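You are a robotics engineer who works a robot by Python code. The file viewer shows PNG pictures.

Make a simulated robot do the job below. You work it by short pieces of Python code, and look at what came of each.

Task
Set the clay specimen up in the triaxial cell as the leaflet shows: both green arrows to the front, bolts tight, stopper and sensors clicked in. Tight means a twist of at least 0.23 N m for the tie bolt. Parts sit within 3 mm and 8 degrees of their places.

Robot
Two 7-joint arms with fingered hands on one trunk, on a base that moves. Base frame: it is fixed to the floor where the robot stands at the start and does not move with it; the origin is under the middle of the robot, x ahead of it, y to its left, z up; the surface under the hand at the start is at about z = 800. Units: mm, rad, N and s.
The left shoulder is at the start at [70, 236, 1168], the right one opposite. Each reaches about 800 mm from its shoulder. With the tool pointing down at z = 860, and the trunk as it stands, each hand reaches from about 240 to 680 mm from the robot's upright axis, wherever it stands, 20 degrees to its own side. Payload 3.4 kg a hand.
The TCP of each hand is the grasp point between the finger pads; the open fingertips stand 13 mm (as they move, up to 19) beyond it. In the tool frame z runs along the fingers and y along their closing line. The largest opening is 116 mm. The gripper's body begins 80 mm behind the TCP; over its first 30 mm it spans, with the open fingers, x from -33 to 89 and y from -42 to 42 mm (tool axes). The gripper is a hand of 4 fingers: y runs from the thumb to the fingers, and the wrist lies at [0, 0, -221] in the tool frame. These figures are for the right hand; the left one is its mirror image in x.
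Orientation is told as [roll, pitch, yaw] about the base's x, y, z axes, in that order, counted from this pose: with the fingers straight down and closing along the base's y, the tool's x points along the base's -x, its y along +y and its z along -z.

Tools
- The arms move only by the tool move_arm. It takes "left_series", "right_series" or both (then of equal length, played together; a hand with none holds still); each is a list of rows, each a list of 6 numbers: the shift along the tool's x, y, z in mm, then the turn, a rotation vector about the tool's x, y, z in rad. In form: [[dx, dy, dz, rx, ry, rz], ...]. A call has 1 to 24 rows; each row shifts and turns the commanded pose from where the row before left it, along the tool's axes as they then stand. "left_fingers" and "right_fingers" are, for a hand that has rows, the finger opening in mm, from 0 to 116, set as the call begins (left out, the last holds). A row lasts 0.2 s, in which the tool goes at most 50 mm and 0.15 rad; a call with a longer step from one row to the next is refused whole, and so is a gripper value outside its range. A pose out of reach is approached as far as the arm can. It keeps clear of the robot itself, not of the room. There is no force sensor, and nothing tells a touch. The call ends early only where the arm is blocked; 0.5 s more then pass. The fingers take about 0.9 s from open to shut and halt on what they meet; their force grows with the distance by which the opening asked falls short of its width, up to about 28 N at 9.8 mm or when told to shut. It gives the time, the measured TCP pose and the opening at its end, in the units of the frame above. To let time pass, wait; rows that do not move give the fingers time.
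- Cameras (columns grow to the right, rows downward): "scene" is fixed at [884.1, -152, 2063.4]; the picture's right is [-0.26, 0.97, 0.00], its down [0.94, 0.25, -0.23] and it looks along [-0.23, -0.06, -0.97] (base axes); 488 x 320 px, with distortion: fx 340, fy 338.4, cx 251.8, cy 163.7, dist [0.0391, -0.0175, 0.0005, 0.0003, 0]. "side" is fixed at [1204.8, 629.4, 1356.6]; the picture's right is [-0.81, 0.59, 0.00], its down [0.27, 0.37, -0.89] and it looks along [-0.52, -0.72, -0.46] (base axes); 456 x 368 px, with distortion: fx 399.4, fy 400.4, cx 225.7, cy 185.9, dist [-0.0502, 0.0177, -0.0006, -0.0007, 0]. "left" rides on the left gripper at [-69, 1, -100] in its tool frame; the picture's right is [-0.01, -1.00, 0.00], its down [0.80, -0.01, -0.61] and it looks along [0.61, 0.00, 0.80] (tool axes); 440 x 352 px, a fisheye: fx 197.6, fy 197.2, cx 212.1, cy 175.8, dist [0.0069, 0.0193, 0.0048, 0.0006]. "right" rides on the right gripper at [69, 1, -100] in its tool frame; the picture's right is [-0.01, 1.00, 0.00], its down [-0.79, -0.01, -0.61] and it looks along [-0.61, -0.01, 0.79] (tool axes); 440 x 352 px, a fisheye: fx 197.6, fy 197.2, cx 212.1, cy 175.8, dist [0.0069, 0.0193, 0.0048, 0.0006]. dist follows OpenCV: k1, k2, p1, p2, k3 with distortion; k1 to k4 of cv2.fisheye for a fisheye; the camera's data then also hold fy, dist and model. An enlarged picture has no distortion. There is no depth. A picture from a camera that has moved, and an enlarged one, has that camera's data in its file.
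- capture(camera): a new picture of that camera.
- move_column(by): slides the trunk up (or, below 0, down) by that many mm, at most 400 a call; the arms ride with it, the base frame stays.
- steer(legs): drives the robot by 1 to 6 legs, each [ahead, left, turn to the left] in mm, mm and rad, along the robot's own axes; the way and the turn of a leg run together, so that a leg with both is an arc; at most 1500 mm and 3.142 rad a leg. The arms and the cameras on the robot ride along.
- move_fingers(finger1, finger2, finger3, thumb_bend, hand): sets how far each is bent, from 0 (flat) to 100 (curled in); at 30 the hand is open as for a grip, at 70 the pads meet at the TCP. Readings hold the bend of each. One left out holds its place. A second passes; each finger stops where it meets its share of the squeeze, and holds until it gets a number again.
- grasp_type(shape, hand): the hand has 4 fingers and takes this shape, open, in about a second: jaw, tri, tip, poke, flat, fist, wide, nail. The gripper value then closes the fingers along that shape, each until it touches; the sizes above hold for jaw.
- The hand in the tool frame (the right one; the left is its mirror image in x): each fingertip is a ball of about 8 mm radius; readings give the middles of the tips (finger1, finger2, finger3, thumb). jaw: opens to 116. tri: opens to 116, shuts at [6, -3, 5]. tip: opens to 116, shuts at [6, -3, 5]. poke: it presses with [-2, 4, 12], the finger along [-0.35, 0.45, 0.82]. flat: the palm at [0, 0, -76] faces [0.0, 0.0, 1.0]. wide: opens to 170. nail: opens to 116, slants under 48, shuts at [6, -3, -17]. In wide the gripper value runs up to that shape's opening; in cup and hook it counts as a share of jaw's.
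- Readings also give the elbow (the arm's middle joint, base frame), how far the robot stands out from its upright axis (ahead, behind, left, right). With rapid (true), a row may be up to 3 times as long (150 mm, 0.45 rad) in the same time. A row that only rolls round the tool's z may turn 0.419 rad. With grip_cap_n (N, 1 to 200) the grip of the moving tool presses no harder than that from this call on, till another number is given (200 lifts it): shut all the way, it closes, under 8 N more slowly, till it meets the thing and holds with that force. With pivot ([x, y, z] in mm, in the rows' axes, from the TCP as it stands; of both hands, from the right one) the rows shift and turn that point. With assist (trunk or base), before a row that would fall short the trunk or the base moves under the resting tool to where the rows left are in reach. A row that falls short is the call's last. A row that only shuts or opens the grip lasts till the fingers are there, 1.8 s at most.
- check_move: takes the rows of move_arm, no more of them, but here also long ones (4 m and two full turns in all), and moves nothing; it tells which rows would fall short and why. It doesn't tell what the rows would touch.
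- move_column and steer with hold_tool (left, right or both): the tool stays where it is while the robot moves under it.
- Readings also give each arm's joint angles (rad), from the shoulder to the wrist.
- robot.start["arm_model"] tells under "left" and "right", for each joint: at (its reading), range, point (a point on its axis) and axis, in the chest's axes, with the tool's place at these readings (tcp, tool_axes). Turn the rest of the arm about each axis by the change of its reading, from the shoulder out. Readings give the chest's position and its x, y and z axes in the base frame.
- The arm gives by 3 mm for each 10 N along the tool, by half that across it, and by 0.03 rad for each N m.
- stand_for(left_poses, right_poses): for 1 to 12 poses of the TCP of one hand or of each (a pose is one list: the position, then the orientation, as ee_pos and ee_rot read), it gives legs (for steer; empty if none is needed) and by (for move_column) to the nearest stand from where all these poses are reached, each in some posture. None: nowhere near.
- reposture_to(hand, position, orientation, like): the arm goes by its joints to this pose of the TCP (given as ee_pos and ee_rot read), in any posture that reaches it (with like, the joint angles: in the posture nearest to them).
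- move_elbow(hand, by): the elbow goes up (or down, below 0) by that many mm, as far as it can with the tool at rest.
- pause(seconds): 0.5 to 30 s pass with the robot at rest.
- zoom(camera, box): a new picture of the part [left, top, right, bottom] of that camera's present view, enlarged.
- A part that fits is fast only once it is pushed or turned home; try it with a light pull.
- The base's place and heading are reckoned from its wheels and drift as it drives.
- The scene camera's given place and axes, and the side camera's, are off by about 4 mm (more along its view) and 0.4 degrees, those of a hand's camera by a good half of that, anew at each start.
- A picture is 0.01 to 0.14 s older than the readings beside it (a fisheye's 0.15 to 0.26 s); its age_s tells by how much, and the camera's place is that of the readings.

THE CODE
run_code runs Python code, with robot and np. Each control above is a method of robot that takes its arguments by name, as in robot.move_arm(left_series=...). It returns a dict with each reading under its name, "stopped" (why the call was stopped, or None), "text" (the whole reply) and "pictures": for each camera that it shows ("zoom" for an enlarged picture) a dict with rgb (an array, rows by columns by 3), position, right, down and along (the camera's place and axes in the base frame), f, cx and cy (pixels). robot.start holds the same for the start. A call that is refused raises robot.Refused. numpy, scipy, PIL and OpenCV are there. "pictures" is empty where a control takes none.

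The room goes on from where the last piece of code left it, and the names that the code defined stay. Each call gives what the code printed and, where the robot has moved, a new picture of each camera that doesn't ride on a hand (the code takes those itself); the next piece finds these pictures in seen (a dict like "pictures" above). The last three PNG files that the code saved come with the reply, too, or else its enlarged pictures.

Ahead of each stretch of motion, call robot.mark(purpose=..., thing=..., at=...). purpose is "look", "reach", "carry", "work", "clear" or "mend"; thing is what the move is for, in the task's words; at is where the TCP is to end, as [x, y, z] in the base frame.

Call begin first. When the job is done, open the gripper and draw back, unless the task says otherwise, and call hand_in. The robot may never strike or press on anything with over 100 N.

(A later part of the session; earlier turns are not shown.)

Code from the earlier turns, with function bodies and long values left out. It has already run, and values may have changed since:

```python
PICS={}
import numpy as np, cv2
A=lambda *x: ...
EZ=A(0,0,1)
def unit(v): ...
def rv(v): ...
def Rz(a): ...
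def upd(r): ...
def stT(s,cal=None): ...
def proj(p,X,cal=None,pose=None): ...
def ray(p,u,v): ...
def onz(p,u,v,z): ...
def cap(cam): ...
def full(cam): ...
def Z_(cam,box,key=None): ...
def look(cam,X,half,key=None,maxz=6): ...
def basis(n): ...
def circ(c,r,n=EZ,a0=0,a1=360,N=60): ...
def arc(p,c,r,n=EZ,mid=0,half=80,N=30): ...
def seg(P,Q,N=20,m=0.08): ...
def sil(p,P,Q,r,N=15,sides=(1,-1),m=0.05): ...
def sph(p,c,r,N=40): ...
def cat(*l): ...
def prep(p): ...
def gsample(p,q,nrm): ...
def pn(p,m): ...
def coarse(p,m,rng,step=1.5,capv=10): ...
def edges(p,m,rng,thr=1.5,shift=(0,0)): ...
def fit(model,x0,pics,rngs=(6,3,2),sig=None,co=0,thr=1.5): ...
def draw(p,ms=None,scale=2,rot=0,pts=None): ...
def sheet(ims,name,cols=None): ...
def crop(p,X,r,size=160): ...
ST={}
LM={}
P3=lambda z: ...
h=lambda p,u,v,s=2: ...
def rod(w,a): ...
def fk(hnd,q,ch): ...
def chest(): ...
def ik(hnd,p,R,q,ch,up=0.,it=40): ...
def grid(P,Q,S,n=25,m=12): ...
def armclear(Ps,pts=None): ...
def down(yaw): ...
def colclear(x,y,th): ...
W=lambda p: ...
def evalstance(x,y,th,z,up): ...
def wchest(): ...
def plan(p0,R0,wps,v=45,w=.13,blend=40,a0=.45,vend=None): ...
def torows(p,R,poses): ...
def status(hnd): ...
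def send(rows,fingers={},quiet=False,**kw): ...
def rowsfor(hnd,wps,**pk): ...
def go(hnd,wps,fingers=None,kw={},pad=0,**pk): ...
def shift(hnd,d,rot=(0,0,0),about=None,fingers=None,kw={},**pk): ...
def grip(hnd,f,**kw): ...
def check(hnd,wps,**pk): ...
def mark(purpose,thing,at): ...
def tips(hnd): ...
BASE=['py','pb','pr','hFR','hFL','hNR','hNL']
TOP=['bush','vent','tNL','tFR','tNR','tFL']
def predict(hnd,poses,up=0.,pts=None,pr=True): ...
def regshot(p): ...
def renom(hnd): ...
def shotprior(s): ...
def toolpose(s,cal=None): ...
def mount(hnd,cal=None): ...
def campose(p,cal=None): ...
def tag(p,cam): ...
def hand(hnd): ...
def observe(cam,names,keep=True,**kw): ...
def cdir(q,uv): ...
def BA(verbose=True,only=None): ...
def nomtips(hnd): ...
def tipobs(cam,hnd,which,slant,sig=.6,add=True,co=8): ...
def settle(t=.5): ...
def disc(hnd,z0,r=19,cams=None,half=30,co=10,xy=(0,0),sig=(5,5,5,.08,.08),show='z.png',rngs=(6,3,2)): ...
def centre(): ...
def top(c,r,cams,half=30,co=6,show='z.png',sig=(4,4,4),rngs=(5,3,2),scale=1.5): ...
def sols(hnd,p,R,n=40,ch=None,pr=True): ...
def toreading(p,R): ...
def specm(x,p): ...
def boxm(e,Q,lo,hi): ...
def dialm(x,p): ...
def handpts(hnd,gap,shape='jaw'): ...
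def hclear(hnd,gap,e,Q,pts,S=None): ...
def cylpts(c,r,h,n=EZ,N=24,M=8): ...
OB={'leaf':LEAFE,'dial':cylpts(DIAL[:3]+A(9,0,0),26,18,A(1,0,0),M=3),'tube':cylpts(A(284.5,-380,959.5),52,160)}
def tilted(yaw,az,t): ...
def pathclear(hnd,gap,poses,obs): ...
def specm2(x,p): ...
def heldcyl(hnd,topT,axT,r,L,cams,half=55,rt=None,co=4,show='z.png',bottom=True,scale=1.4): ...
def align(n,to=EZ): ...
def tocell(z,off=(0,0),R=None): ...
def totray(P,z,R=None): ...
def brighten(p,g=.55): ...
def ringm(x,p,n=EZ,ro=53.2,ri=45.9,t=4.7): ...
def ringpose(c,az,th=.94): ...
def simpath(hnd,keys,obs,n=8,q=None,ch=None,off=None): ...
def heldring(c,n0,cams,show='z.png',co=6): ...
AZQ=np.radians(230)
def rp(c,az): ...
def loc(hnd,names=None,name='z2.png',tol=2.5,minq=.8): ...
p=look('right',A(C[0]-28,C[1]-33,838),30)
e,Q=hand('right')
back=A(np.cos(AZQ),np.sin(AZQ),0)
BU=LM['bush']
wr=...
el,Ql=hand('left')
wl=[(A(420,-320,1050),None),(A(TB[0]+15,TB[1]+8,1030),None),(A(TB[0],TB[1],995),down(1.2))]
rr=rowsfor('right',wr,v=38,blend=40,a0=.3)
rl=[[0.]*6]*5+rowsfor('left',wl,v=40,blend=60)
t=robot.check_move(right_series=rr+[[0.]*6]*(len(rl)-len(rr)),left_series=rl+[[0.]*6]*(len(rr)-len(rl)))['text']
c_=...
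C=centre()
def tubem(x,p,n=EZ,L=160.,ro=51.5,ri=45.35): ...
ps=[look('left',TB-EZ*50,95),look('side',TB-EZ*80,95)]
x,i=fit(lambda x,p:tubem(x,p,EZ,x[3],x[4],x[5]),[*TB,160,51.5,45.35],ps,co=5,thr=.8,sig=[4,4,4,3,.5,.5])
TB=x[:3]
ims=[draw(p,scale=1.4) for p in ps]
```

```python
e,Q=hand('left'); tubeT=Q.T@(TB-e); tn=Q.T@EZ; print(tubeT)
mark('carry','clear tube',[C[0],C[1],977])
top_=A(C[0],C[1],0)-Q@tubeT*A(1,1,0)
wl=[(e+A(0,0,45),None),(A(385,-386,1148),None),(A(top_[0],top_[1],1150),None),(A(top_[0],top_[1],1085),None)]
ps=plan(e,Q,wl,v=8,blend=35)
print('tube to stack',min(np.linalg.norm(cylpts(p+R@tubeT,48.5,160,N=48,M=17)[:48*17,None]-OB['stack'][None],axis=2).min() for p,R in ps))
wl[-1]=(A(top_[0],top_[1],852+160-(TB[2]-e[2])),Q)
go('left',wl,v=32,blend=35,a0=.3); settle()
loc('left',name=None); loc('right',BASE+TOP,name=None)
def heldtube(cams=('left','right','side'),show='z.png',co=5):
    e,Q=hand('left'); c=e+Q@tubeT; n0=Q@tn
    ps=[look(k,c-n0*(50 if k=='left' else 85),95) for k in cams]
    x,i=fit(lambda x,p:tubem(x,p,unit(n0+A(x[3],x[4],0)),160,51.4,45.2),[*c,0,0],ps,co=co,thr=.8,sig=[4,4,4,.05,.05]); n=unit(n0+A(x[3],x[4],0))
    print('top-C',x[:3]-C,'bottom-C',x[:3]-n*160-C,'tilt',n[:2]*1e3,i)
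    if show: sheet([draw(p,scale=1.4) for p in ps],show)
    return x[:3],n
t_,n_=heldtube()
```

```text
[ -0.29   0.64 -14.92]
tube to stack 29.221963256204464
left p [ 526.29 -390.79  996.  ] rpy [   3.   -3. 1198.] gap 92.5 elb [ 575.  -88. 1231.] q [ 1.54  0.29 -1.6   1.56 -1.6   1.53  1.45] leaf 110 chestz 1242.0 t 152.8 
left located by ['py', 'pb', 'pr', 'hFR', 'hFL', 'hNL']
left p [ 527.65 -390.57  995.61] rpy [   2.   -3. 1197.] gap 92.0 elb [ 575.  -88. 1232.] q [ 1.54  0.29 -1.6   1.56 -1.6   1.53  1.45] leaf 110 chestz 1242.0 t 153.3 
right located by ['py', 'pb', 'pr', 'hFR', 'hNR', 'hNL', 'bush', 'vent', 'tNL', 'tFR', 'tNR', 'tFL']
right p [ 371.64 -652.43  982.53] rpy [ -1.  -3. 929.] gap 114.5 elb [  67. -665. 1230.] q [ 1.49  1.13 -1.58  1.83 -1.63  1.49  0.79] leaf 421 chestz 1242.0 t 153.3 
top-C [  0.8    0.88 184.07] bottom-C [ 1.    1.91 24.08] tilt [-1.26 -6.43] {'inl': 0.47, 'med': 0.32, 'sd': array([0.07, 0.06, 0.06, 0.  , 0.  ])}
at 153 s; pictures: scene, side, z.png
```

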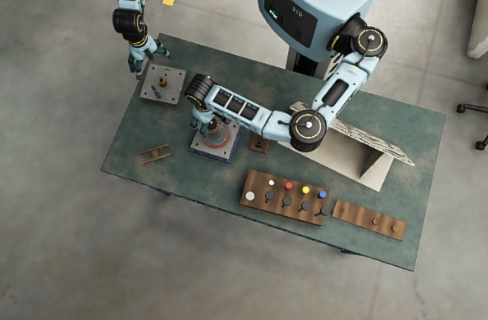

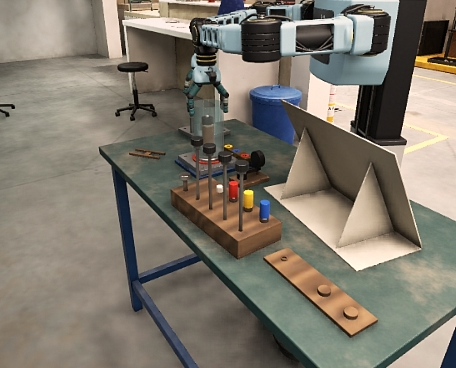

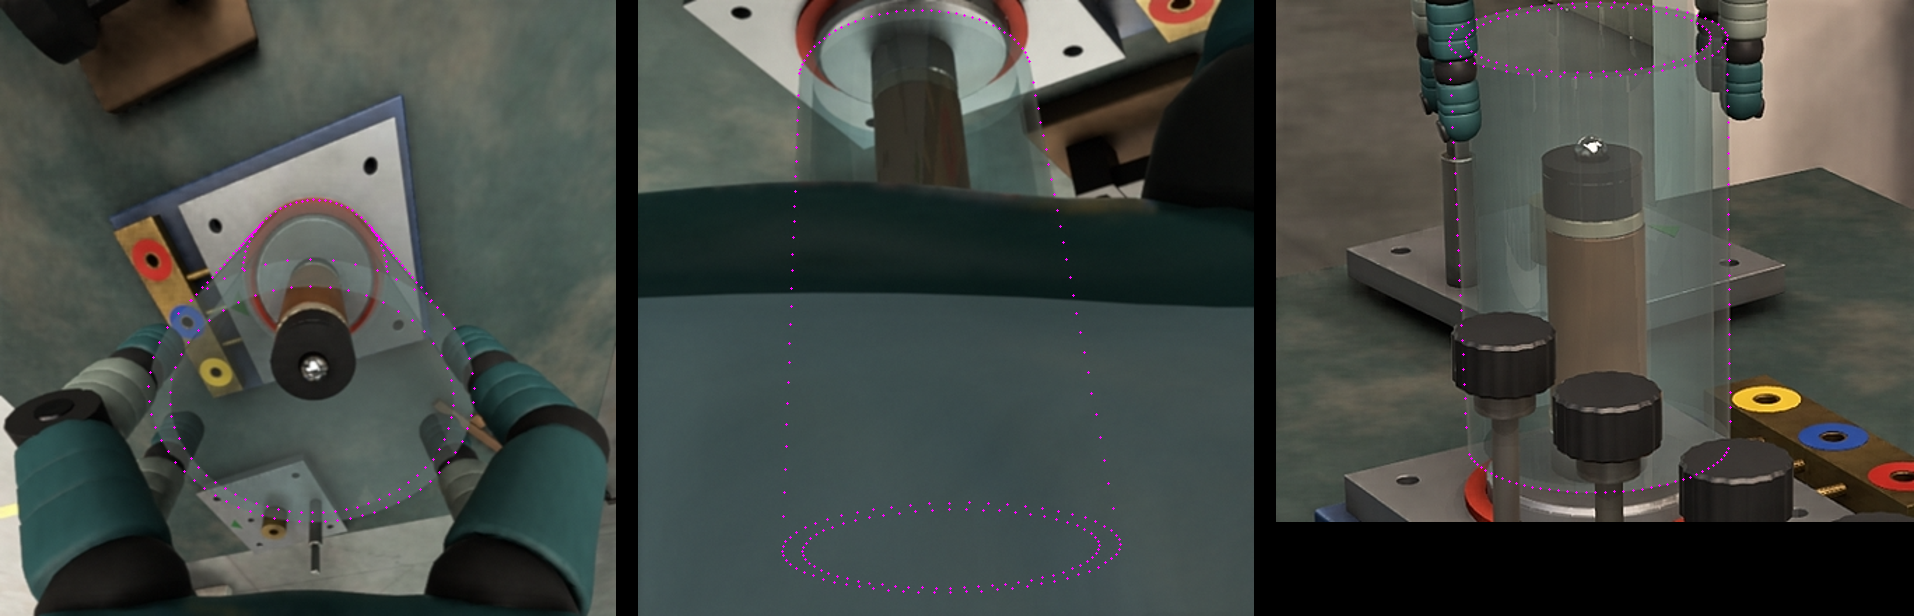

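```python
e,Q=hand('left'); tubeT=Q.T@(t_-e); tn=Q.T@n_; b_=t_-n_*160; Rr=rv(align(n_))
e1=C+EZ*5+Rr@(e-b_)
go('left',[(e1+EZ*12,Rr@Q),(e1,Rr@Q)],v=5,blend=3); settle()
loc('left',name=None); loc('right',BASE+TOP,name=None)
t_,n_=heldtube(); print(Q.T@(t_-hand('left')[0]),tubeT)
sheet([draw(look(k,C+EZ*10,62),[],scale=2) for k in('right','left')],'z2.png')
```

```text
left p [ 525.9  -391.29  977.5 ] rpy [  -5.    3. 1200.] gap 92.0 elb [ 574.  -87. 1223.] q [ 1.51  0.29 -1.62  1.56 -1.64  1.49  1.46] leaf 104 chestz 1242.0 t 155.1 
left located by ['py', 'pr', 'hFR', 'hFL', 'hNL']
left p [ 525.95 -391.39  977.71] rpy [  -3.    3. 1198.] gap 92.0 elb [ 574.  -88. 1223.] q [ 1.51  0.29 -1.62  1.56 -1.64  1.49  1.46] leaf 104 chestz 1242.0 t 155.6 
right located by ['py', 'pb', 'pr', 'hFR', 'hNR', 'hNL', 'bush', 'vent', 'tNL', 'tFR', 'tNR', 'tFL']
right p [ 371.68 -652.39  982.4 ] rpy [ -1.  -3. 929.] gap 114.5 elb [  67. -665. 1230.] q [ 1.49  1.13 -1.58  1.83 -1.63  1.49  0.79] leaf 421 chestz 1242.0 t 155.6 
top-C [ -1.     0.09 166.09] bottom-C [-0.7  -0.86  6.1 ] tilt [-1.85  5.94] {'inl': 0.52, 'med': 0.39, 'sd': array([0.07, 0.06, 0.06, 0.  , 0.  ])}
[ -0.3    0.27 -16.16] [ -0.31   0.17 -16.24]
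at 156 s; pictures: scene, side, z.png, z2.png
```

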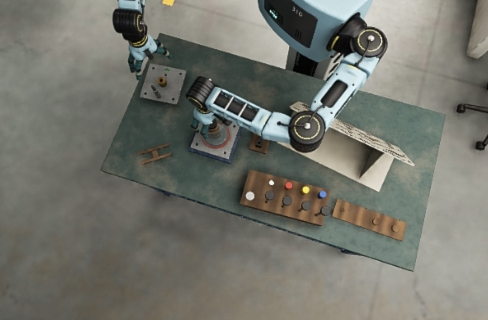

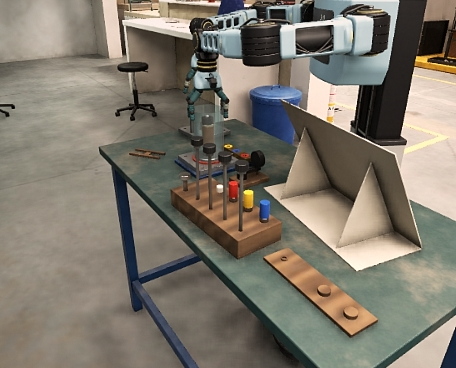

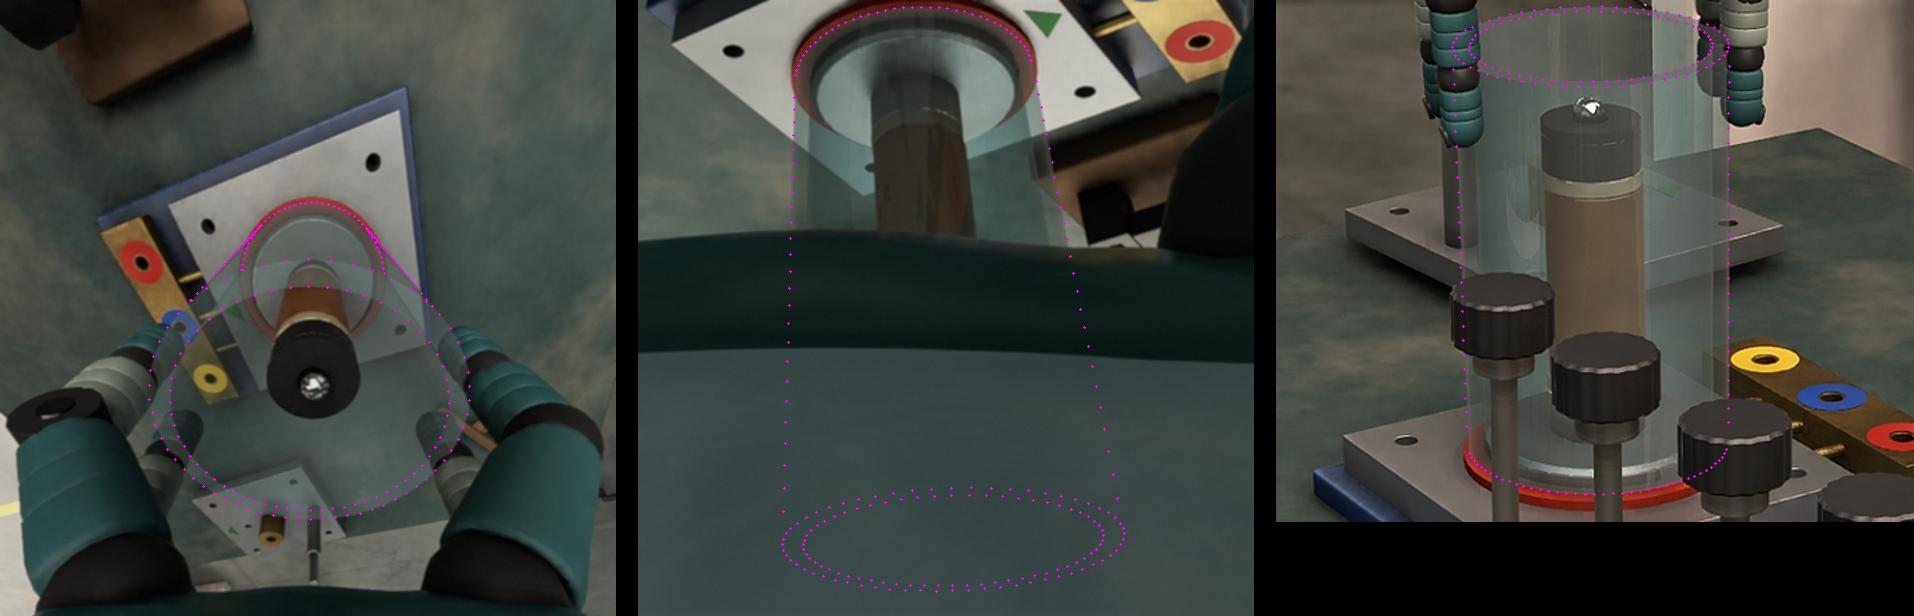

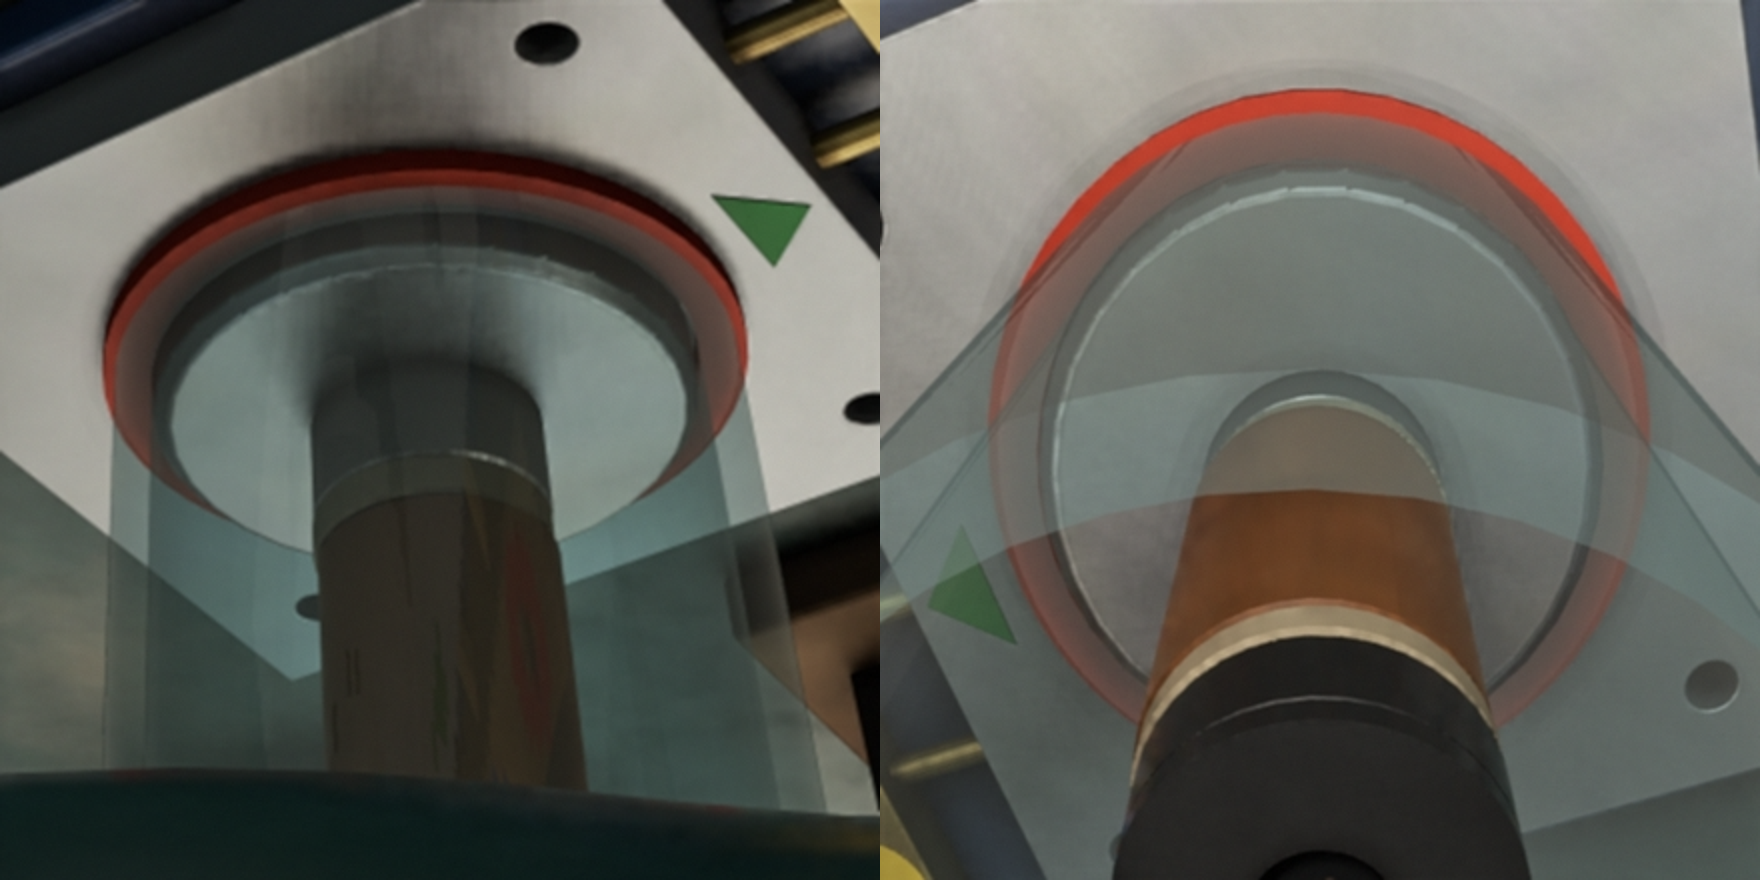

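```python
shift('left',(.5,.4,-1.6),v=3)
mark('clear','clear tube',[C[0],C[1],1050])
grip('left',116); settle(); loc('left',name=None); loc('right',BASE+TOP,name=None)
e,Q=hand('left'); tubeT=Q.T@(C+EZ*165-e); tn=Q.T@EZ
t_,n_=heldtube(); TUBETOP=t_.copy()
# top plate model
TC=np.mean([LM[n] for n in('tNL','tNR','tFL','tFR')],0); v=(LM['tFL']+LM['tFR']-LM['tNL']-LM['tNR']); TYAW=np.arctan2(v[1],v[0])
v=(LM['hFL']+LM['hFR']-LM['hNL']-LM['hNR']); BYAW=np.arctan2(v[1],v[0]); print(TC,TYAW,BYAW)
for n in TOP: print(n,Rz(-TYAW)@(LM[n]-TC))
for n in BASE: print(n,Rz(-BYAW)@(LM[n]-C))
PICS['tp']=[look(k,TC+A(20,0,35),85) for k in('right','side','scene')]
sheet([draw(p,[],scale=1.35) for p in PICS['tp']],'z2.png')
```

```text
left p [ 525.8  -391.89  976.7 ] rpy [  -3.    3. 1200.] gap 92.0 elb [ 574.  -87. 1223.] q [ 1.51  0.29 -1.63  1.56 -1.64  1.49  1.45] leaf 104 chestz 1242.0 t 156.6 
left p [ 526.1  -391.89  976.9 ] rpy [  -5.    5. 1200.] gap 115.7 elb [ 574.  -87. 1223.] q [ 1.51  0.29 -1.63  1.56 -1.64  1.49  1.45] leaf 104 chestz 1242.0 t 157.8 
left located by ['py', 'pb', 'pr', 'hFR', 'hFL', 'hNL']
left p [ 527.22 -390.98  976.17] rpy [  -3.    2. 1198.] gap 115.7 elb [ 574.  -87. 1223.] q [ 1.51  0.29 -1.63  1.56 -1.64  1.49  1.45] leaf 104 chestz 1242.0 t 158.3 
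right located by ['py', 'pb', 'pr', 'hFR', 'hNR', 'hNL', 'bush', 'vent', 'tNL', 'tFR', 'tNR', 'tFL']
right p [ 371.51 -652.23  982.6 ] rpy [ -2.  -3. 929.] gap 114.5 elb [  67. -664. 1229.] q [ 1.49  1.13 -1.58  1.83 -1.63  1.49  0.79] leaf 422 chestz 1242.0 t 158.3 
top-C [  0.31   0.12 164.15] bottom-C [0.99 0.74 4.15] tilt [-4.28 -3.89] {'inl': 0.5, 'med': 0.3, 'sd': array([0.06, 0.05, 0.06, 0.  , 0.  ])}
[ 370.59 -652.27  821.73] 0.041178572576969975 -0.05623158828343208
bush [ 0.01 -0.09 28.06]
vent [-38.02   0.05   0.02]
tNL [-55.96  56.06  -0.04]
tFR [ 55.94 -56.07   0.  ]
tNR [-56.03 -56.06   0.03]
tFL [56.04 56.07 -0.  ]
py [-111.92  -50.12    0.53]
pb [-111.88   -0.15    0.44]
pr [-111.9    49.84    0.45]
hFR [ 55.96 -56.02  -0.07]
hFL [55.98 56.02  0.07]
hNR [-55.98 -55.98  -0.04]
hNL [-55.96  55.98   0.05]
at 158 s; pictures: scene, side, z.png, z2.png
```

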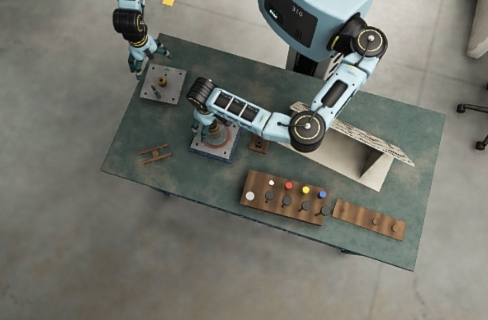

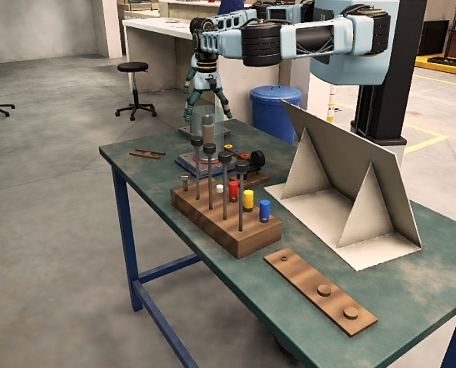

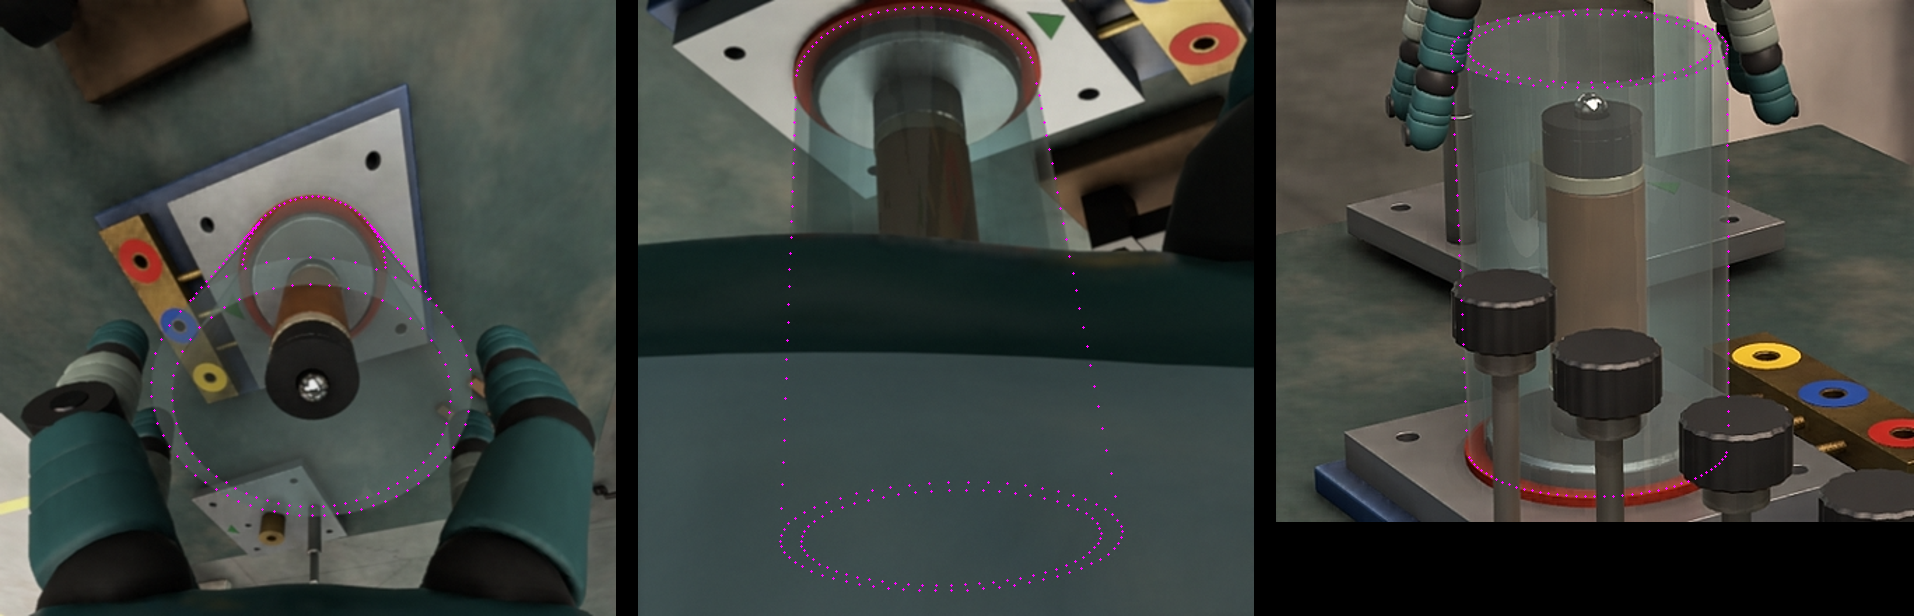

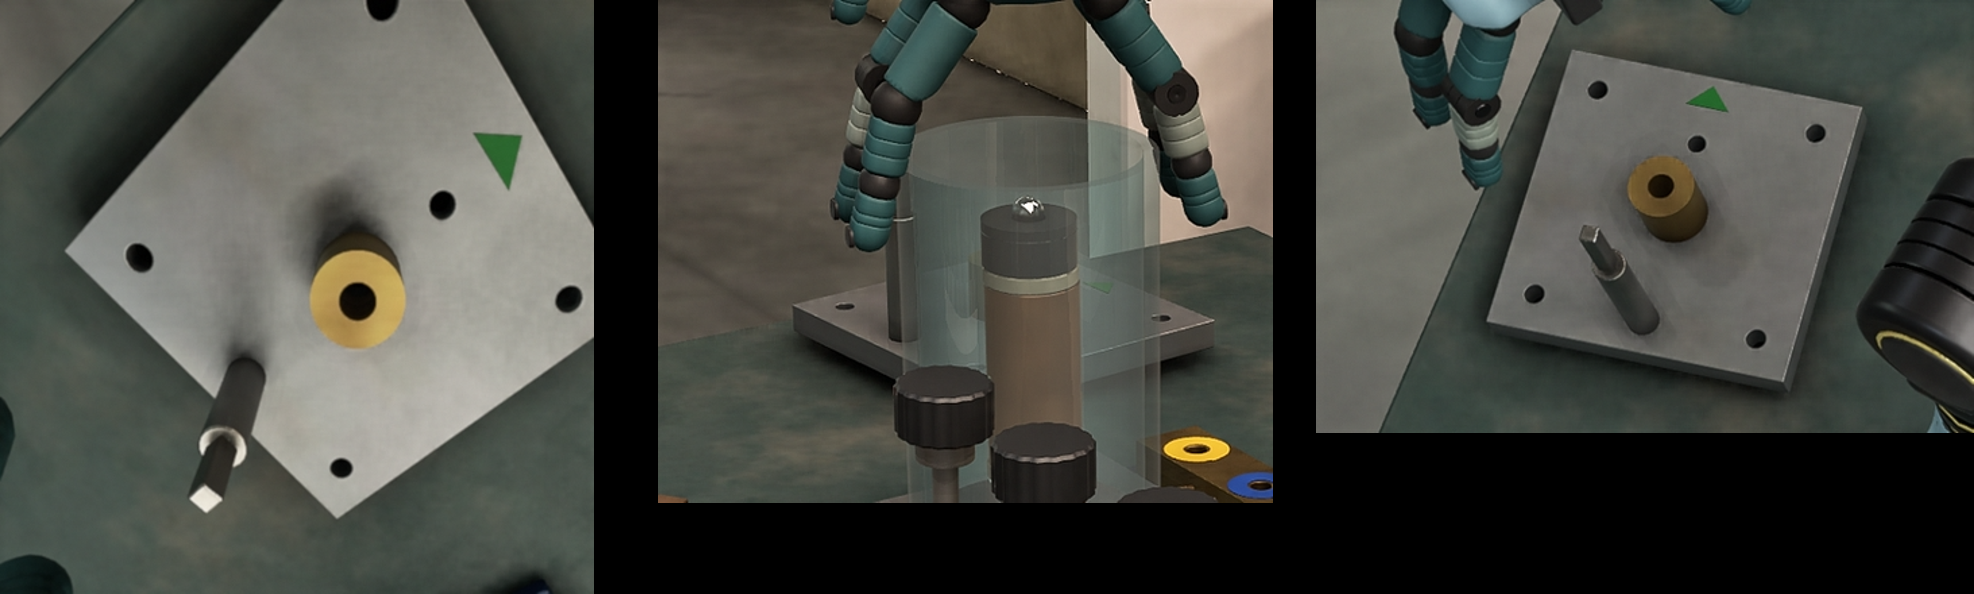

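```python
def frame(c,yaw,tx=0,ty=0): 
    R=rv([-ty,tx,0])@Rz(yaw); c=np.asarray(c,float); return (lambda *v: c+R@A(*v)),R
def sq(F,cx,cy,z,a,N=8,m=.15):
    P=[F(cx+a,cy+a,z),F(cx-a,cy+a,z),F(cx-a,cy-a,z),F(cx+a,cy-a,z)]; return cat(*[seg(P[k],P[(k+1)%4],N,m) for k in range(4)])
def lowedges(p,F,R,z,a,N=14):
    t=R.T@(campose(p)[1]-F(0,0,0)); l=[]
    if abs(t[0])>a+20: s=np.sign(t[0]); l.append(seg(F(s*a,-a,z),F(s*a,a,z),N))
    if abs(t[1])>a+20: s=np.sign(t[1]); l.append(seg(F(-a,s*a,z),F(a,s*a,z),N))
    return l
F,RT=frame(TC,TYAW)
def tpm(x,p):
    return cat(sq(F,0,0,0,x[0],16,.05),*lowedges(p,F,RT,-x[1],x[0]),sil(p,F(x[2],0,2),F(x[2],0,x[4]-2),x[3],N=14),arc(p,F(x[2],0,x[4]),x[3],N=14),sq(F,x[2],0,x[5],x[6]),circ(F(0,0,28),x[7],N=30))
ps=[look('right',TC+A(25,0,45),75),look('scene',TC+A(10,0,20),75),PICS['tp'][1],PICS['d_base']]
ps[3]=tag(ps[3],'side')
x,i=fit(tpm,[70,12,58,7,66,95,3.7,6],[ps[0],ps[1],ps[3]],rngs=(8,5,3,2)); print(x,i); TPD=x
sheet([draw(p,scale=1.35) for p in (ps[0],ps[1],ps[3])],'z.png')
```

```text
[74.92 13.17 58.32  7.8  62.72 92.18  3.6   6.13] {'inl': 0.84, 'med': 0.21, 'sd': array([0.05, 0.18, 0.08, 0.06, 0.28, 0.14, 0.07, 0.07])}
at 158 s; pictures: z.png
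```

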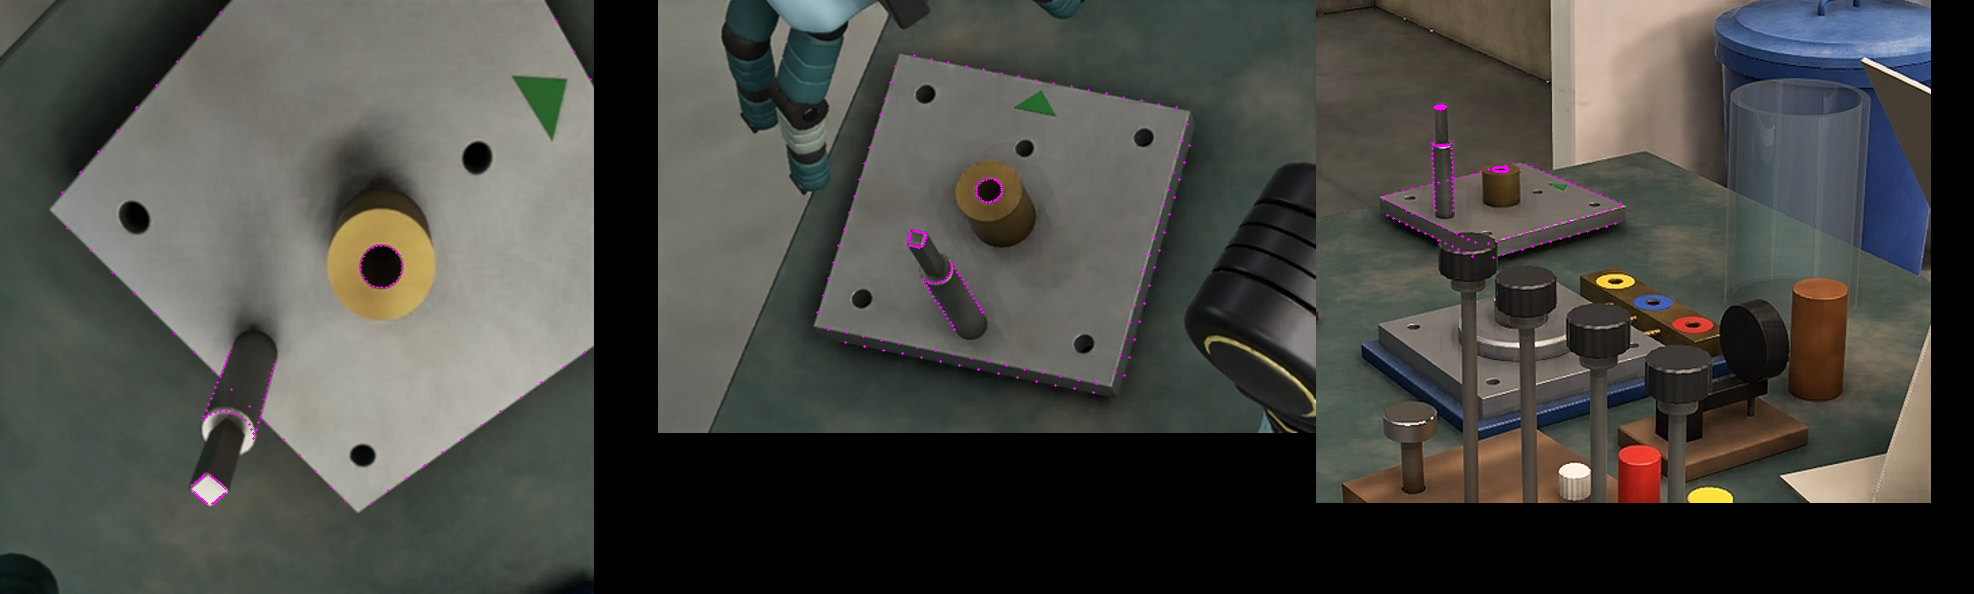

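```python
OB['post']=np.vstack([cylpts(F(58,0,62),8,62,M=12,N=8),cylpts(F(58,0,92),5.3,30,M=6,N=8)])
e,Q=hand('right'); eG=A(TC[0],TC[1],TC[2]+18.5); QG=down(.42)
wr=[(A(TC[0],TC[1],945),down(.5)),(A(TC[0],TC[1],872),QG)]
ps=plan(e,Q,wr,v=5)+plan(wr[-1][0],QG,[(eG,QG)],v=5); print(pathclear('right',30,ps,{'post':OB['post']}))
el,Ql=hand('left'); B4=LM['b4']
wl=[(el+A(0,0,60),None),(A(600,-260,1085),None),(A(B4[0]-10,B4[1]-20,1085),None),(A(B4[0],B4[1],1056),down(2.5))]
rl=rowsfor('left',wl,blend=60,a0=.3); print(len(rl)); predict('left',plan(el,Ql,wl,blend=60))
mark('reach','top plate',eG)
send({'left':rl[:3]})if False else None
rr=rowsfor('right',wr,v=25)
# the left fingers narrow only once they are above the tube
send({'left':rl[:4],'right':rr[:4]},{'right':30},quiet=True) if False else None
send({'left':rl,'right':rr},{'right':30}); settle()
loc('right',TOP,name='z2.png'); o=observe('left',['b4','blu','yel','red'],name='z3.png',keep=False,tol=4)
sheet([draw(cap('right'),[],scale=2),draw(cap('left'),[],scale=2)],'z.png')
```

```text
{'post': (18.6, [-23.0, -19.0, -86.0])}
15
min clr 110 end clr 124 err 0.0 elb [ 489.  227. 1245.] q [ 1.64  1.56 -1.53  1.76 -1.55  1.68  1.69]
left p [ 727.23   38.42 1054.3 ] rpy [   2.    0. 2503.] gap 115.7 elb [ 488.  228. 1245.] q [ 1.55  1.57 -1.45  1.77 -1.55  1.67  1.69] leaf 124 chestz 1242.8 t 162.6 
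right p [ 370.43 -652.95  872.9 ] rpy [  4.   1. 418.] gap 28.7 elb [  83. -660. 1194.] q [ 1.27  1.05 -1.65  1.7  -1.76  1.26  1.28] leaf 422 chestz 1242.8 t 162.6 
right located by ['bush', 'vent', 'tNL', 'tNR']
right p [ 370.36 -652.08  872.56] rpy [  4.   3. 417.] gap 28.7 elb [  83. -660. 1194.] q [ 1.27  1.05 -1.65  1.7  -1.77  1.26  1.28] leaf 422 chestz 1242.8 t 163.1
at 163 s; pictures: scene, side, z2.png, z3.png, z.png
```

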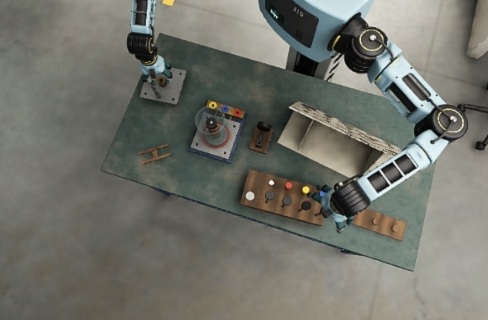

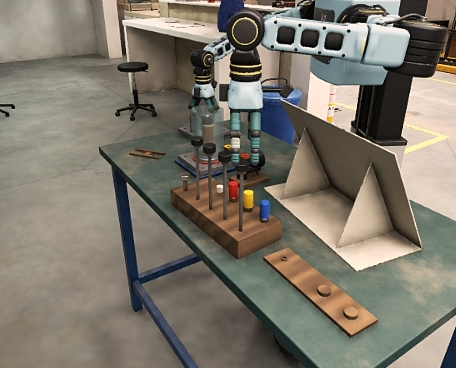

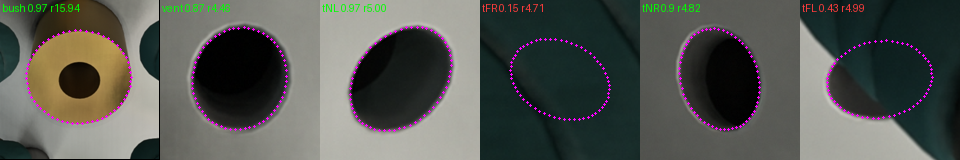

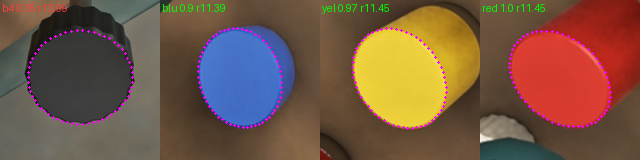

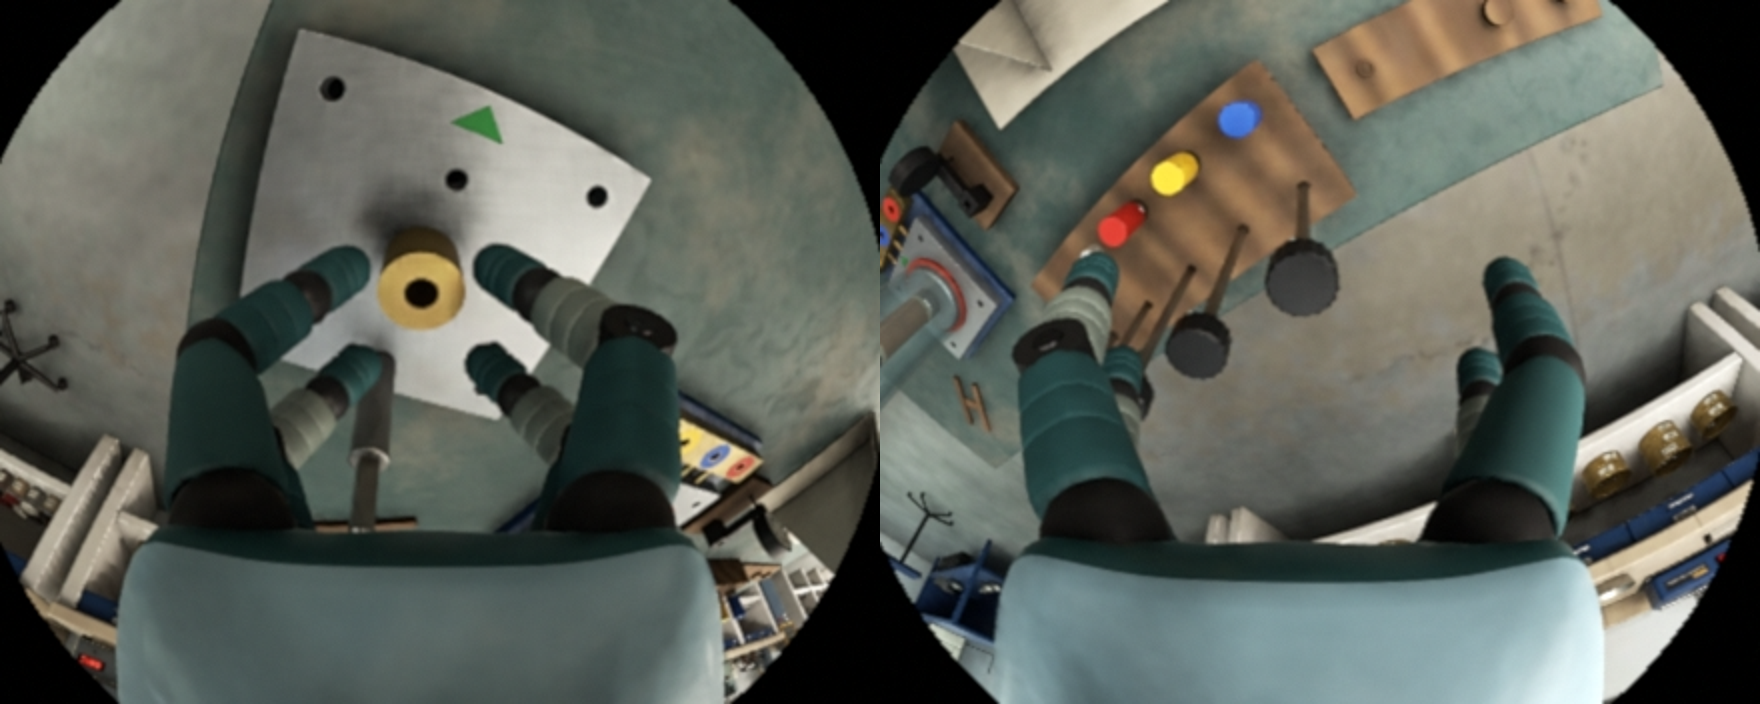

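```python
go('right',[(eG,QG)],v=14)
grip('right',0,grip_cap_n=28); print(ST['right_fingertips'])
mark('carry','top plate',[C[0],C[1],1024.5])
shift('right',(0,0,20),v=7); settle(); print(ST['right_fingertips'])
def platem(x,p,post=True):
    F,R=frame(x[:3],x[3],x[4],x[5]); n=R[:,2]
    l=[sq(F,0,0,0,74.95,16,.05),circ(F(0,0,28),15.95,n,N=30),circ(F(0,0,28),6.1,n,N=20),circ(F(-38,0,0),4.35,n,N=20)]+[circ(F(a,b,0),4.8,n,N=20) for a in(56,-56) for b in(56,-56)]
    if p['cam'] in('side',): l+=lowedges(p,F,R,-13.4,74.95)+[sil(p,F(58.2,0,2),F(58.2,0,60),7.8,N=14)]
    return cat(*l)
def platefit(x0,cams,show='z.png',co=8,sig=(4,4,4,.03,.05,.05),rngs=(8,5,3,2)):
    ps=[]
    for k in cams:
        if k in('left','right'):
            F,R=frame(x0[:3],*x0[3:]); ps+= [look(k,F(-40,0,0),85),look(k,F(10,0,14),45)]
        else: ps.append(look(k,A(*x0[:3])+EZ*15,85))
    x,i=fit(platem,x0,ps,co=co,sig=sig,rngs=rngs); print('plate centre',x[:3],'yaw-base mrad %.1f'%((x[3]-BYAW)*1e3),'tilt',x[4:]*1e3,i)
    if show: sheet([draw(p,scale=1.35) for p in ps],show,3 if len(ps)<4 else 2)
    return x
PX=platefit([TC[0],TC[1],TC[2]+18,TYAW,0,0],['right','scene'])
e,Q=hand('right'); print(Q.T@(PX[:3]-e))
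```

```text
right p [ 369.73 -652.16  839.5 ] rpy [ -4.  -1. 426.] gap 28.7 elb [  89. -658. 1182.] q [ 1.22  1.01 -1.67  1.64 -1.8   1.18  1.27] leaf 422 chestz 1242.8 t 164.4 
right p [ 369.23 -651.86  839.  ] rpy [ -4.  -1. 426.] gap 2.9 elb [  88. -658. 1182.] q [ 1.21  1.02 -1.67  1.64 -1.8   1.18  1.27] leaf 422 chestz 1242.7 t 165.8 
[[18.4, 9.4, 4.5], [-18.8, 10.0, 4.3], [-18.7, -11.4, 3.6], [18.8, -3.5, 2.9]]
right p [ 370.03 -652.95  859.  ] rpy [ -4.  -1. 426.] gap 2.4 elb [  82. -659. 1189.] q [ 1.24  1.04 -1.65  1.68 -1.79  1.23  1.28] leaf 421 chestz 1242.8 t 167.3 
[[18.7, 6.5, 3.4], [-19.2, 3.3, 2.0], [-19.0, -8.2, 1.6], [20.5, 1.1, -0.1]]
plate centre [ 371.3  -653.33  839.95] yaw-base mrad 109.4 tilt [ -4.4  -31.95] {'inl': 0.23, 'med': 0.66, 'sd': array([0.1 , 0.08, 0.13, 0.  , 0.  , 0.  ])}
[-1.69  0.04 18.72]
at 168 s; pictures: scene, side, z.png
```

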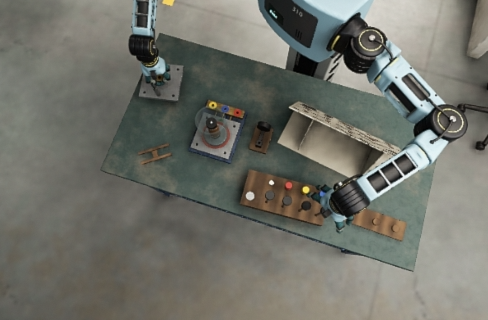

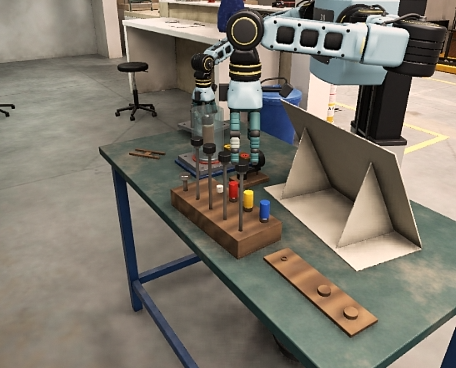

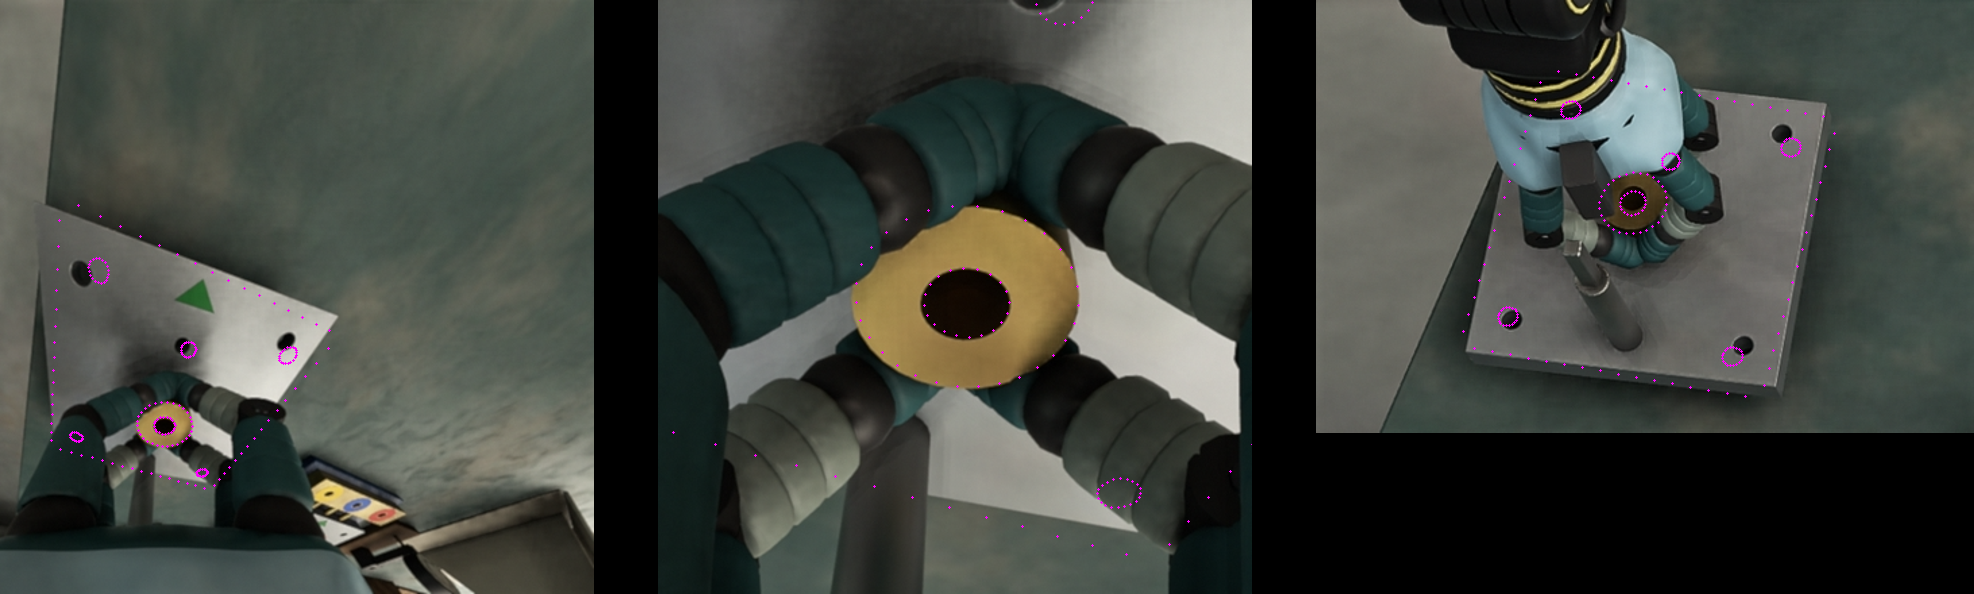

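```python
best=None
for dy in(.05,.07,.09,.11):
    p=look('scene',TC+EZ*35,85) if best is None else p
    x,i=fit(platem,[TC[0],TC[1],TC[2]+17,TYAW+dy,0,0],[p],co=6,sig=(4,4,2,.03,.03,.03)); print(dy,x,i['inl'])
    if best is None or i['inl']>best[1]: best=(x,i['inl'])
PX=platefit(best[0],['right','scene'],co=4,show=None)
e,Q=hand('right'); print(Q.T@(PX[:3]-e)); P1=PX.copy()
settle(1.0); print(ST['right_fingertips'])
PX=platefit(PX,['right','scene'],co=3); print((PX-P1)*A(1,1,1,1e3,1e3,1e3))
```

```text
0.05 [ 373.93 -649.28  850.34    0.12   -0.04   -0.03] 0.48
0.07 [ 370.08 -654.08  842.87    0.14   -0.      0.01] 0.7
0.09 [ 370.08 -654.08  842.87    0.14   -0.      0.01] 0.7
0.11 [ 370.08 -654.08  842.87    0.14   -0.      0.01] 0.69
plate centre [ 369.87 -654.95  841.92] yaw-base mrad 196.3 tilt [3.03 7.63] {'inl': 0.47, 'med': 0.5, 'sd': array([0.05, 0.07, 0.08, 0.  , 0.  , 0.  ])}
[ 0.28 -0.85 16.76]
[[18.7, 6.5, 3.4], [-19.2, 3.3, 2.0], [-19.0, -8.2, 1.6], [20.5, 1.1, -0.1]]
plate centre [ 369.92 -654.96  842.  ] yaw-base mrad 196.8 tilt [1.36 5.53] {'inl': 0.48, 'med': 0.55, 'sd': array([0.05, 0.06, 0.09, 0.  , 0.  , 0.  ])}
[ 0.06 -0.01  0.08  0.52 -1.68 -2.1 ]
at 169 s; pictures: scene, side, z.png
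```

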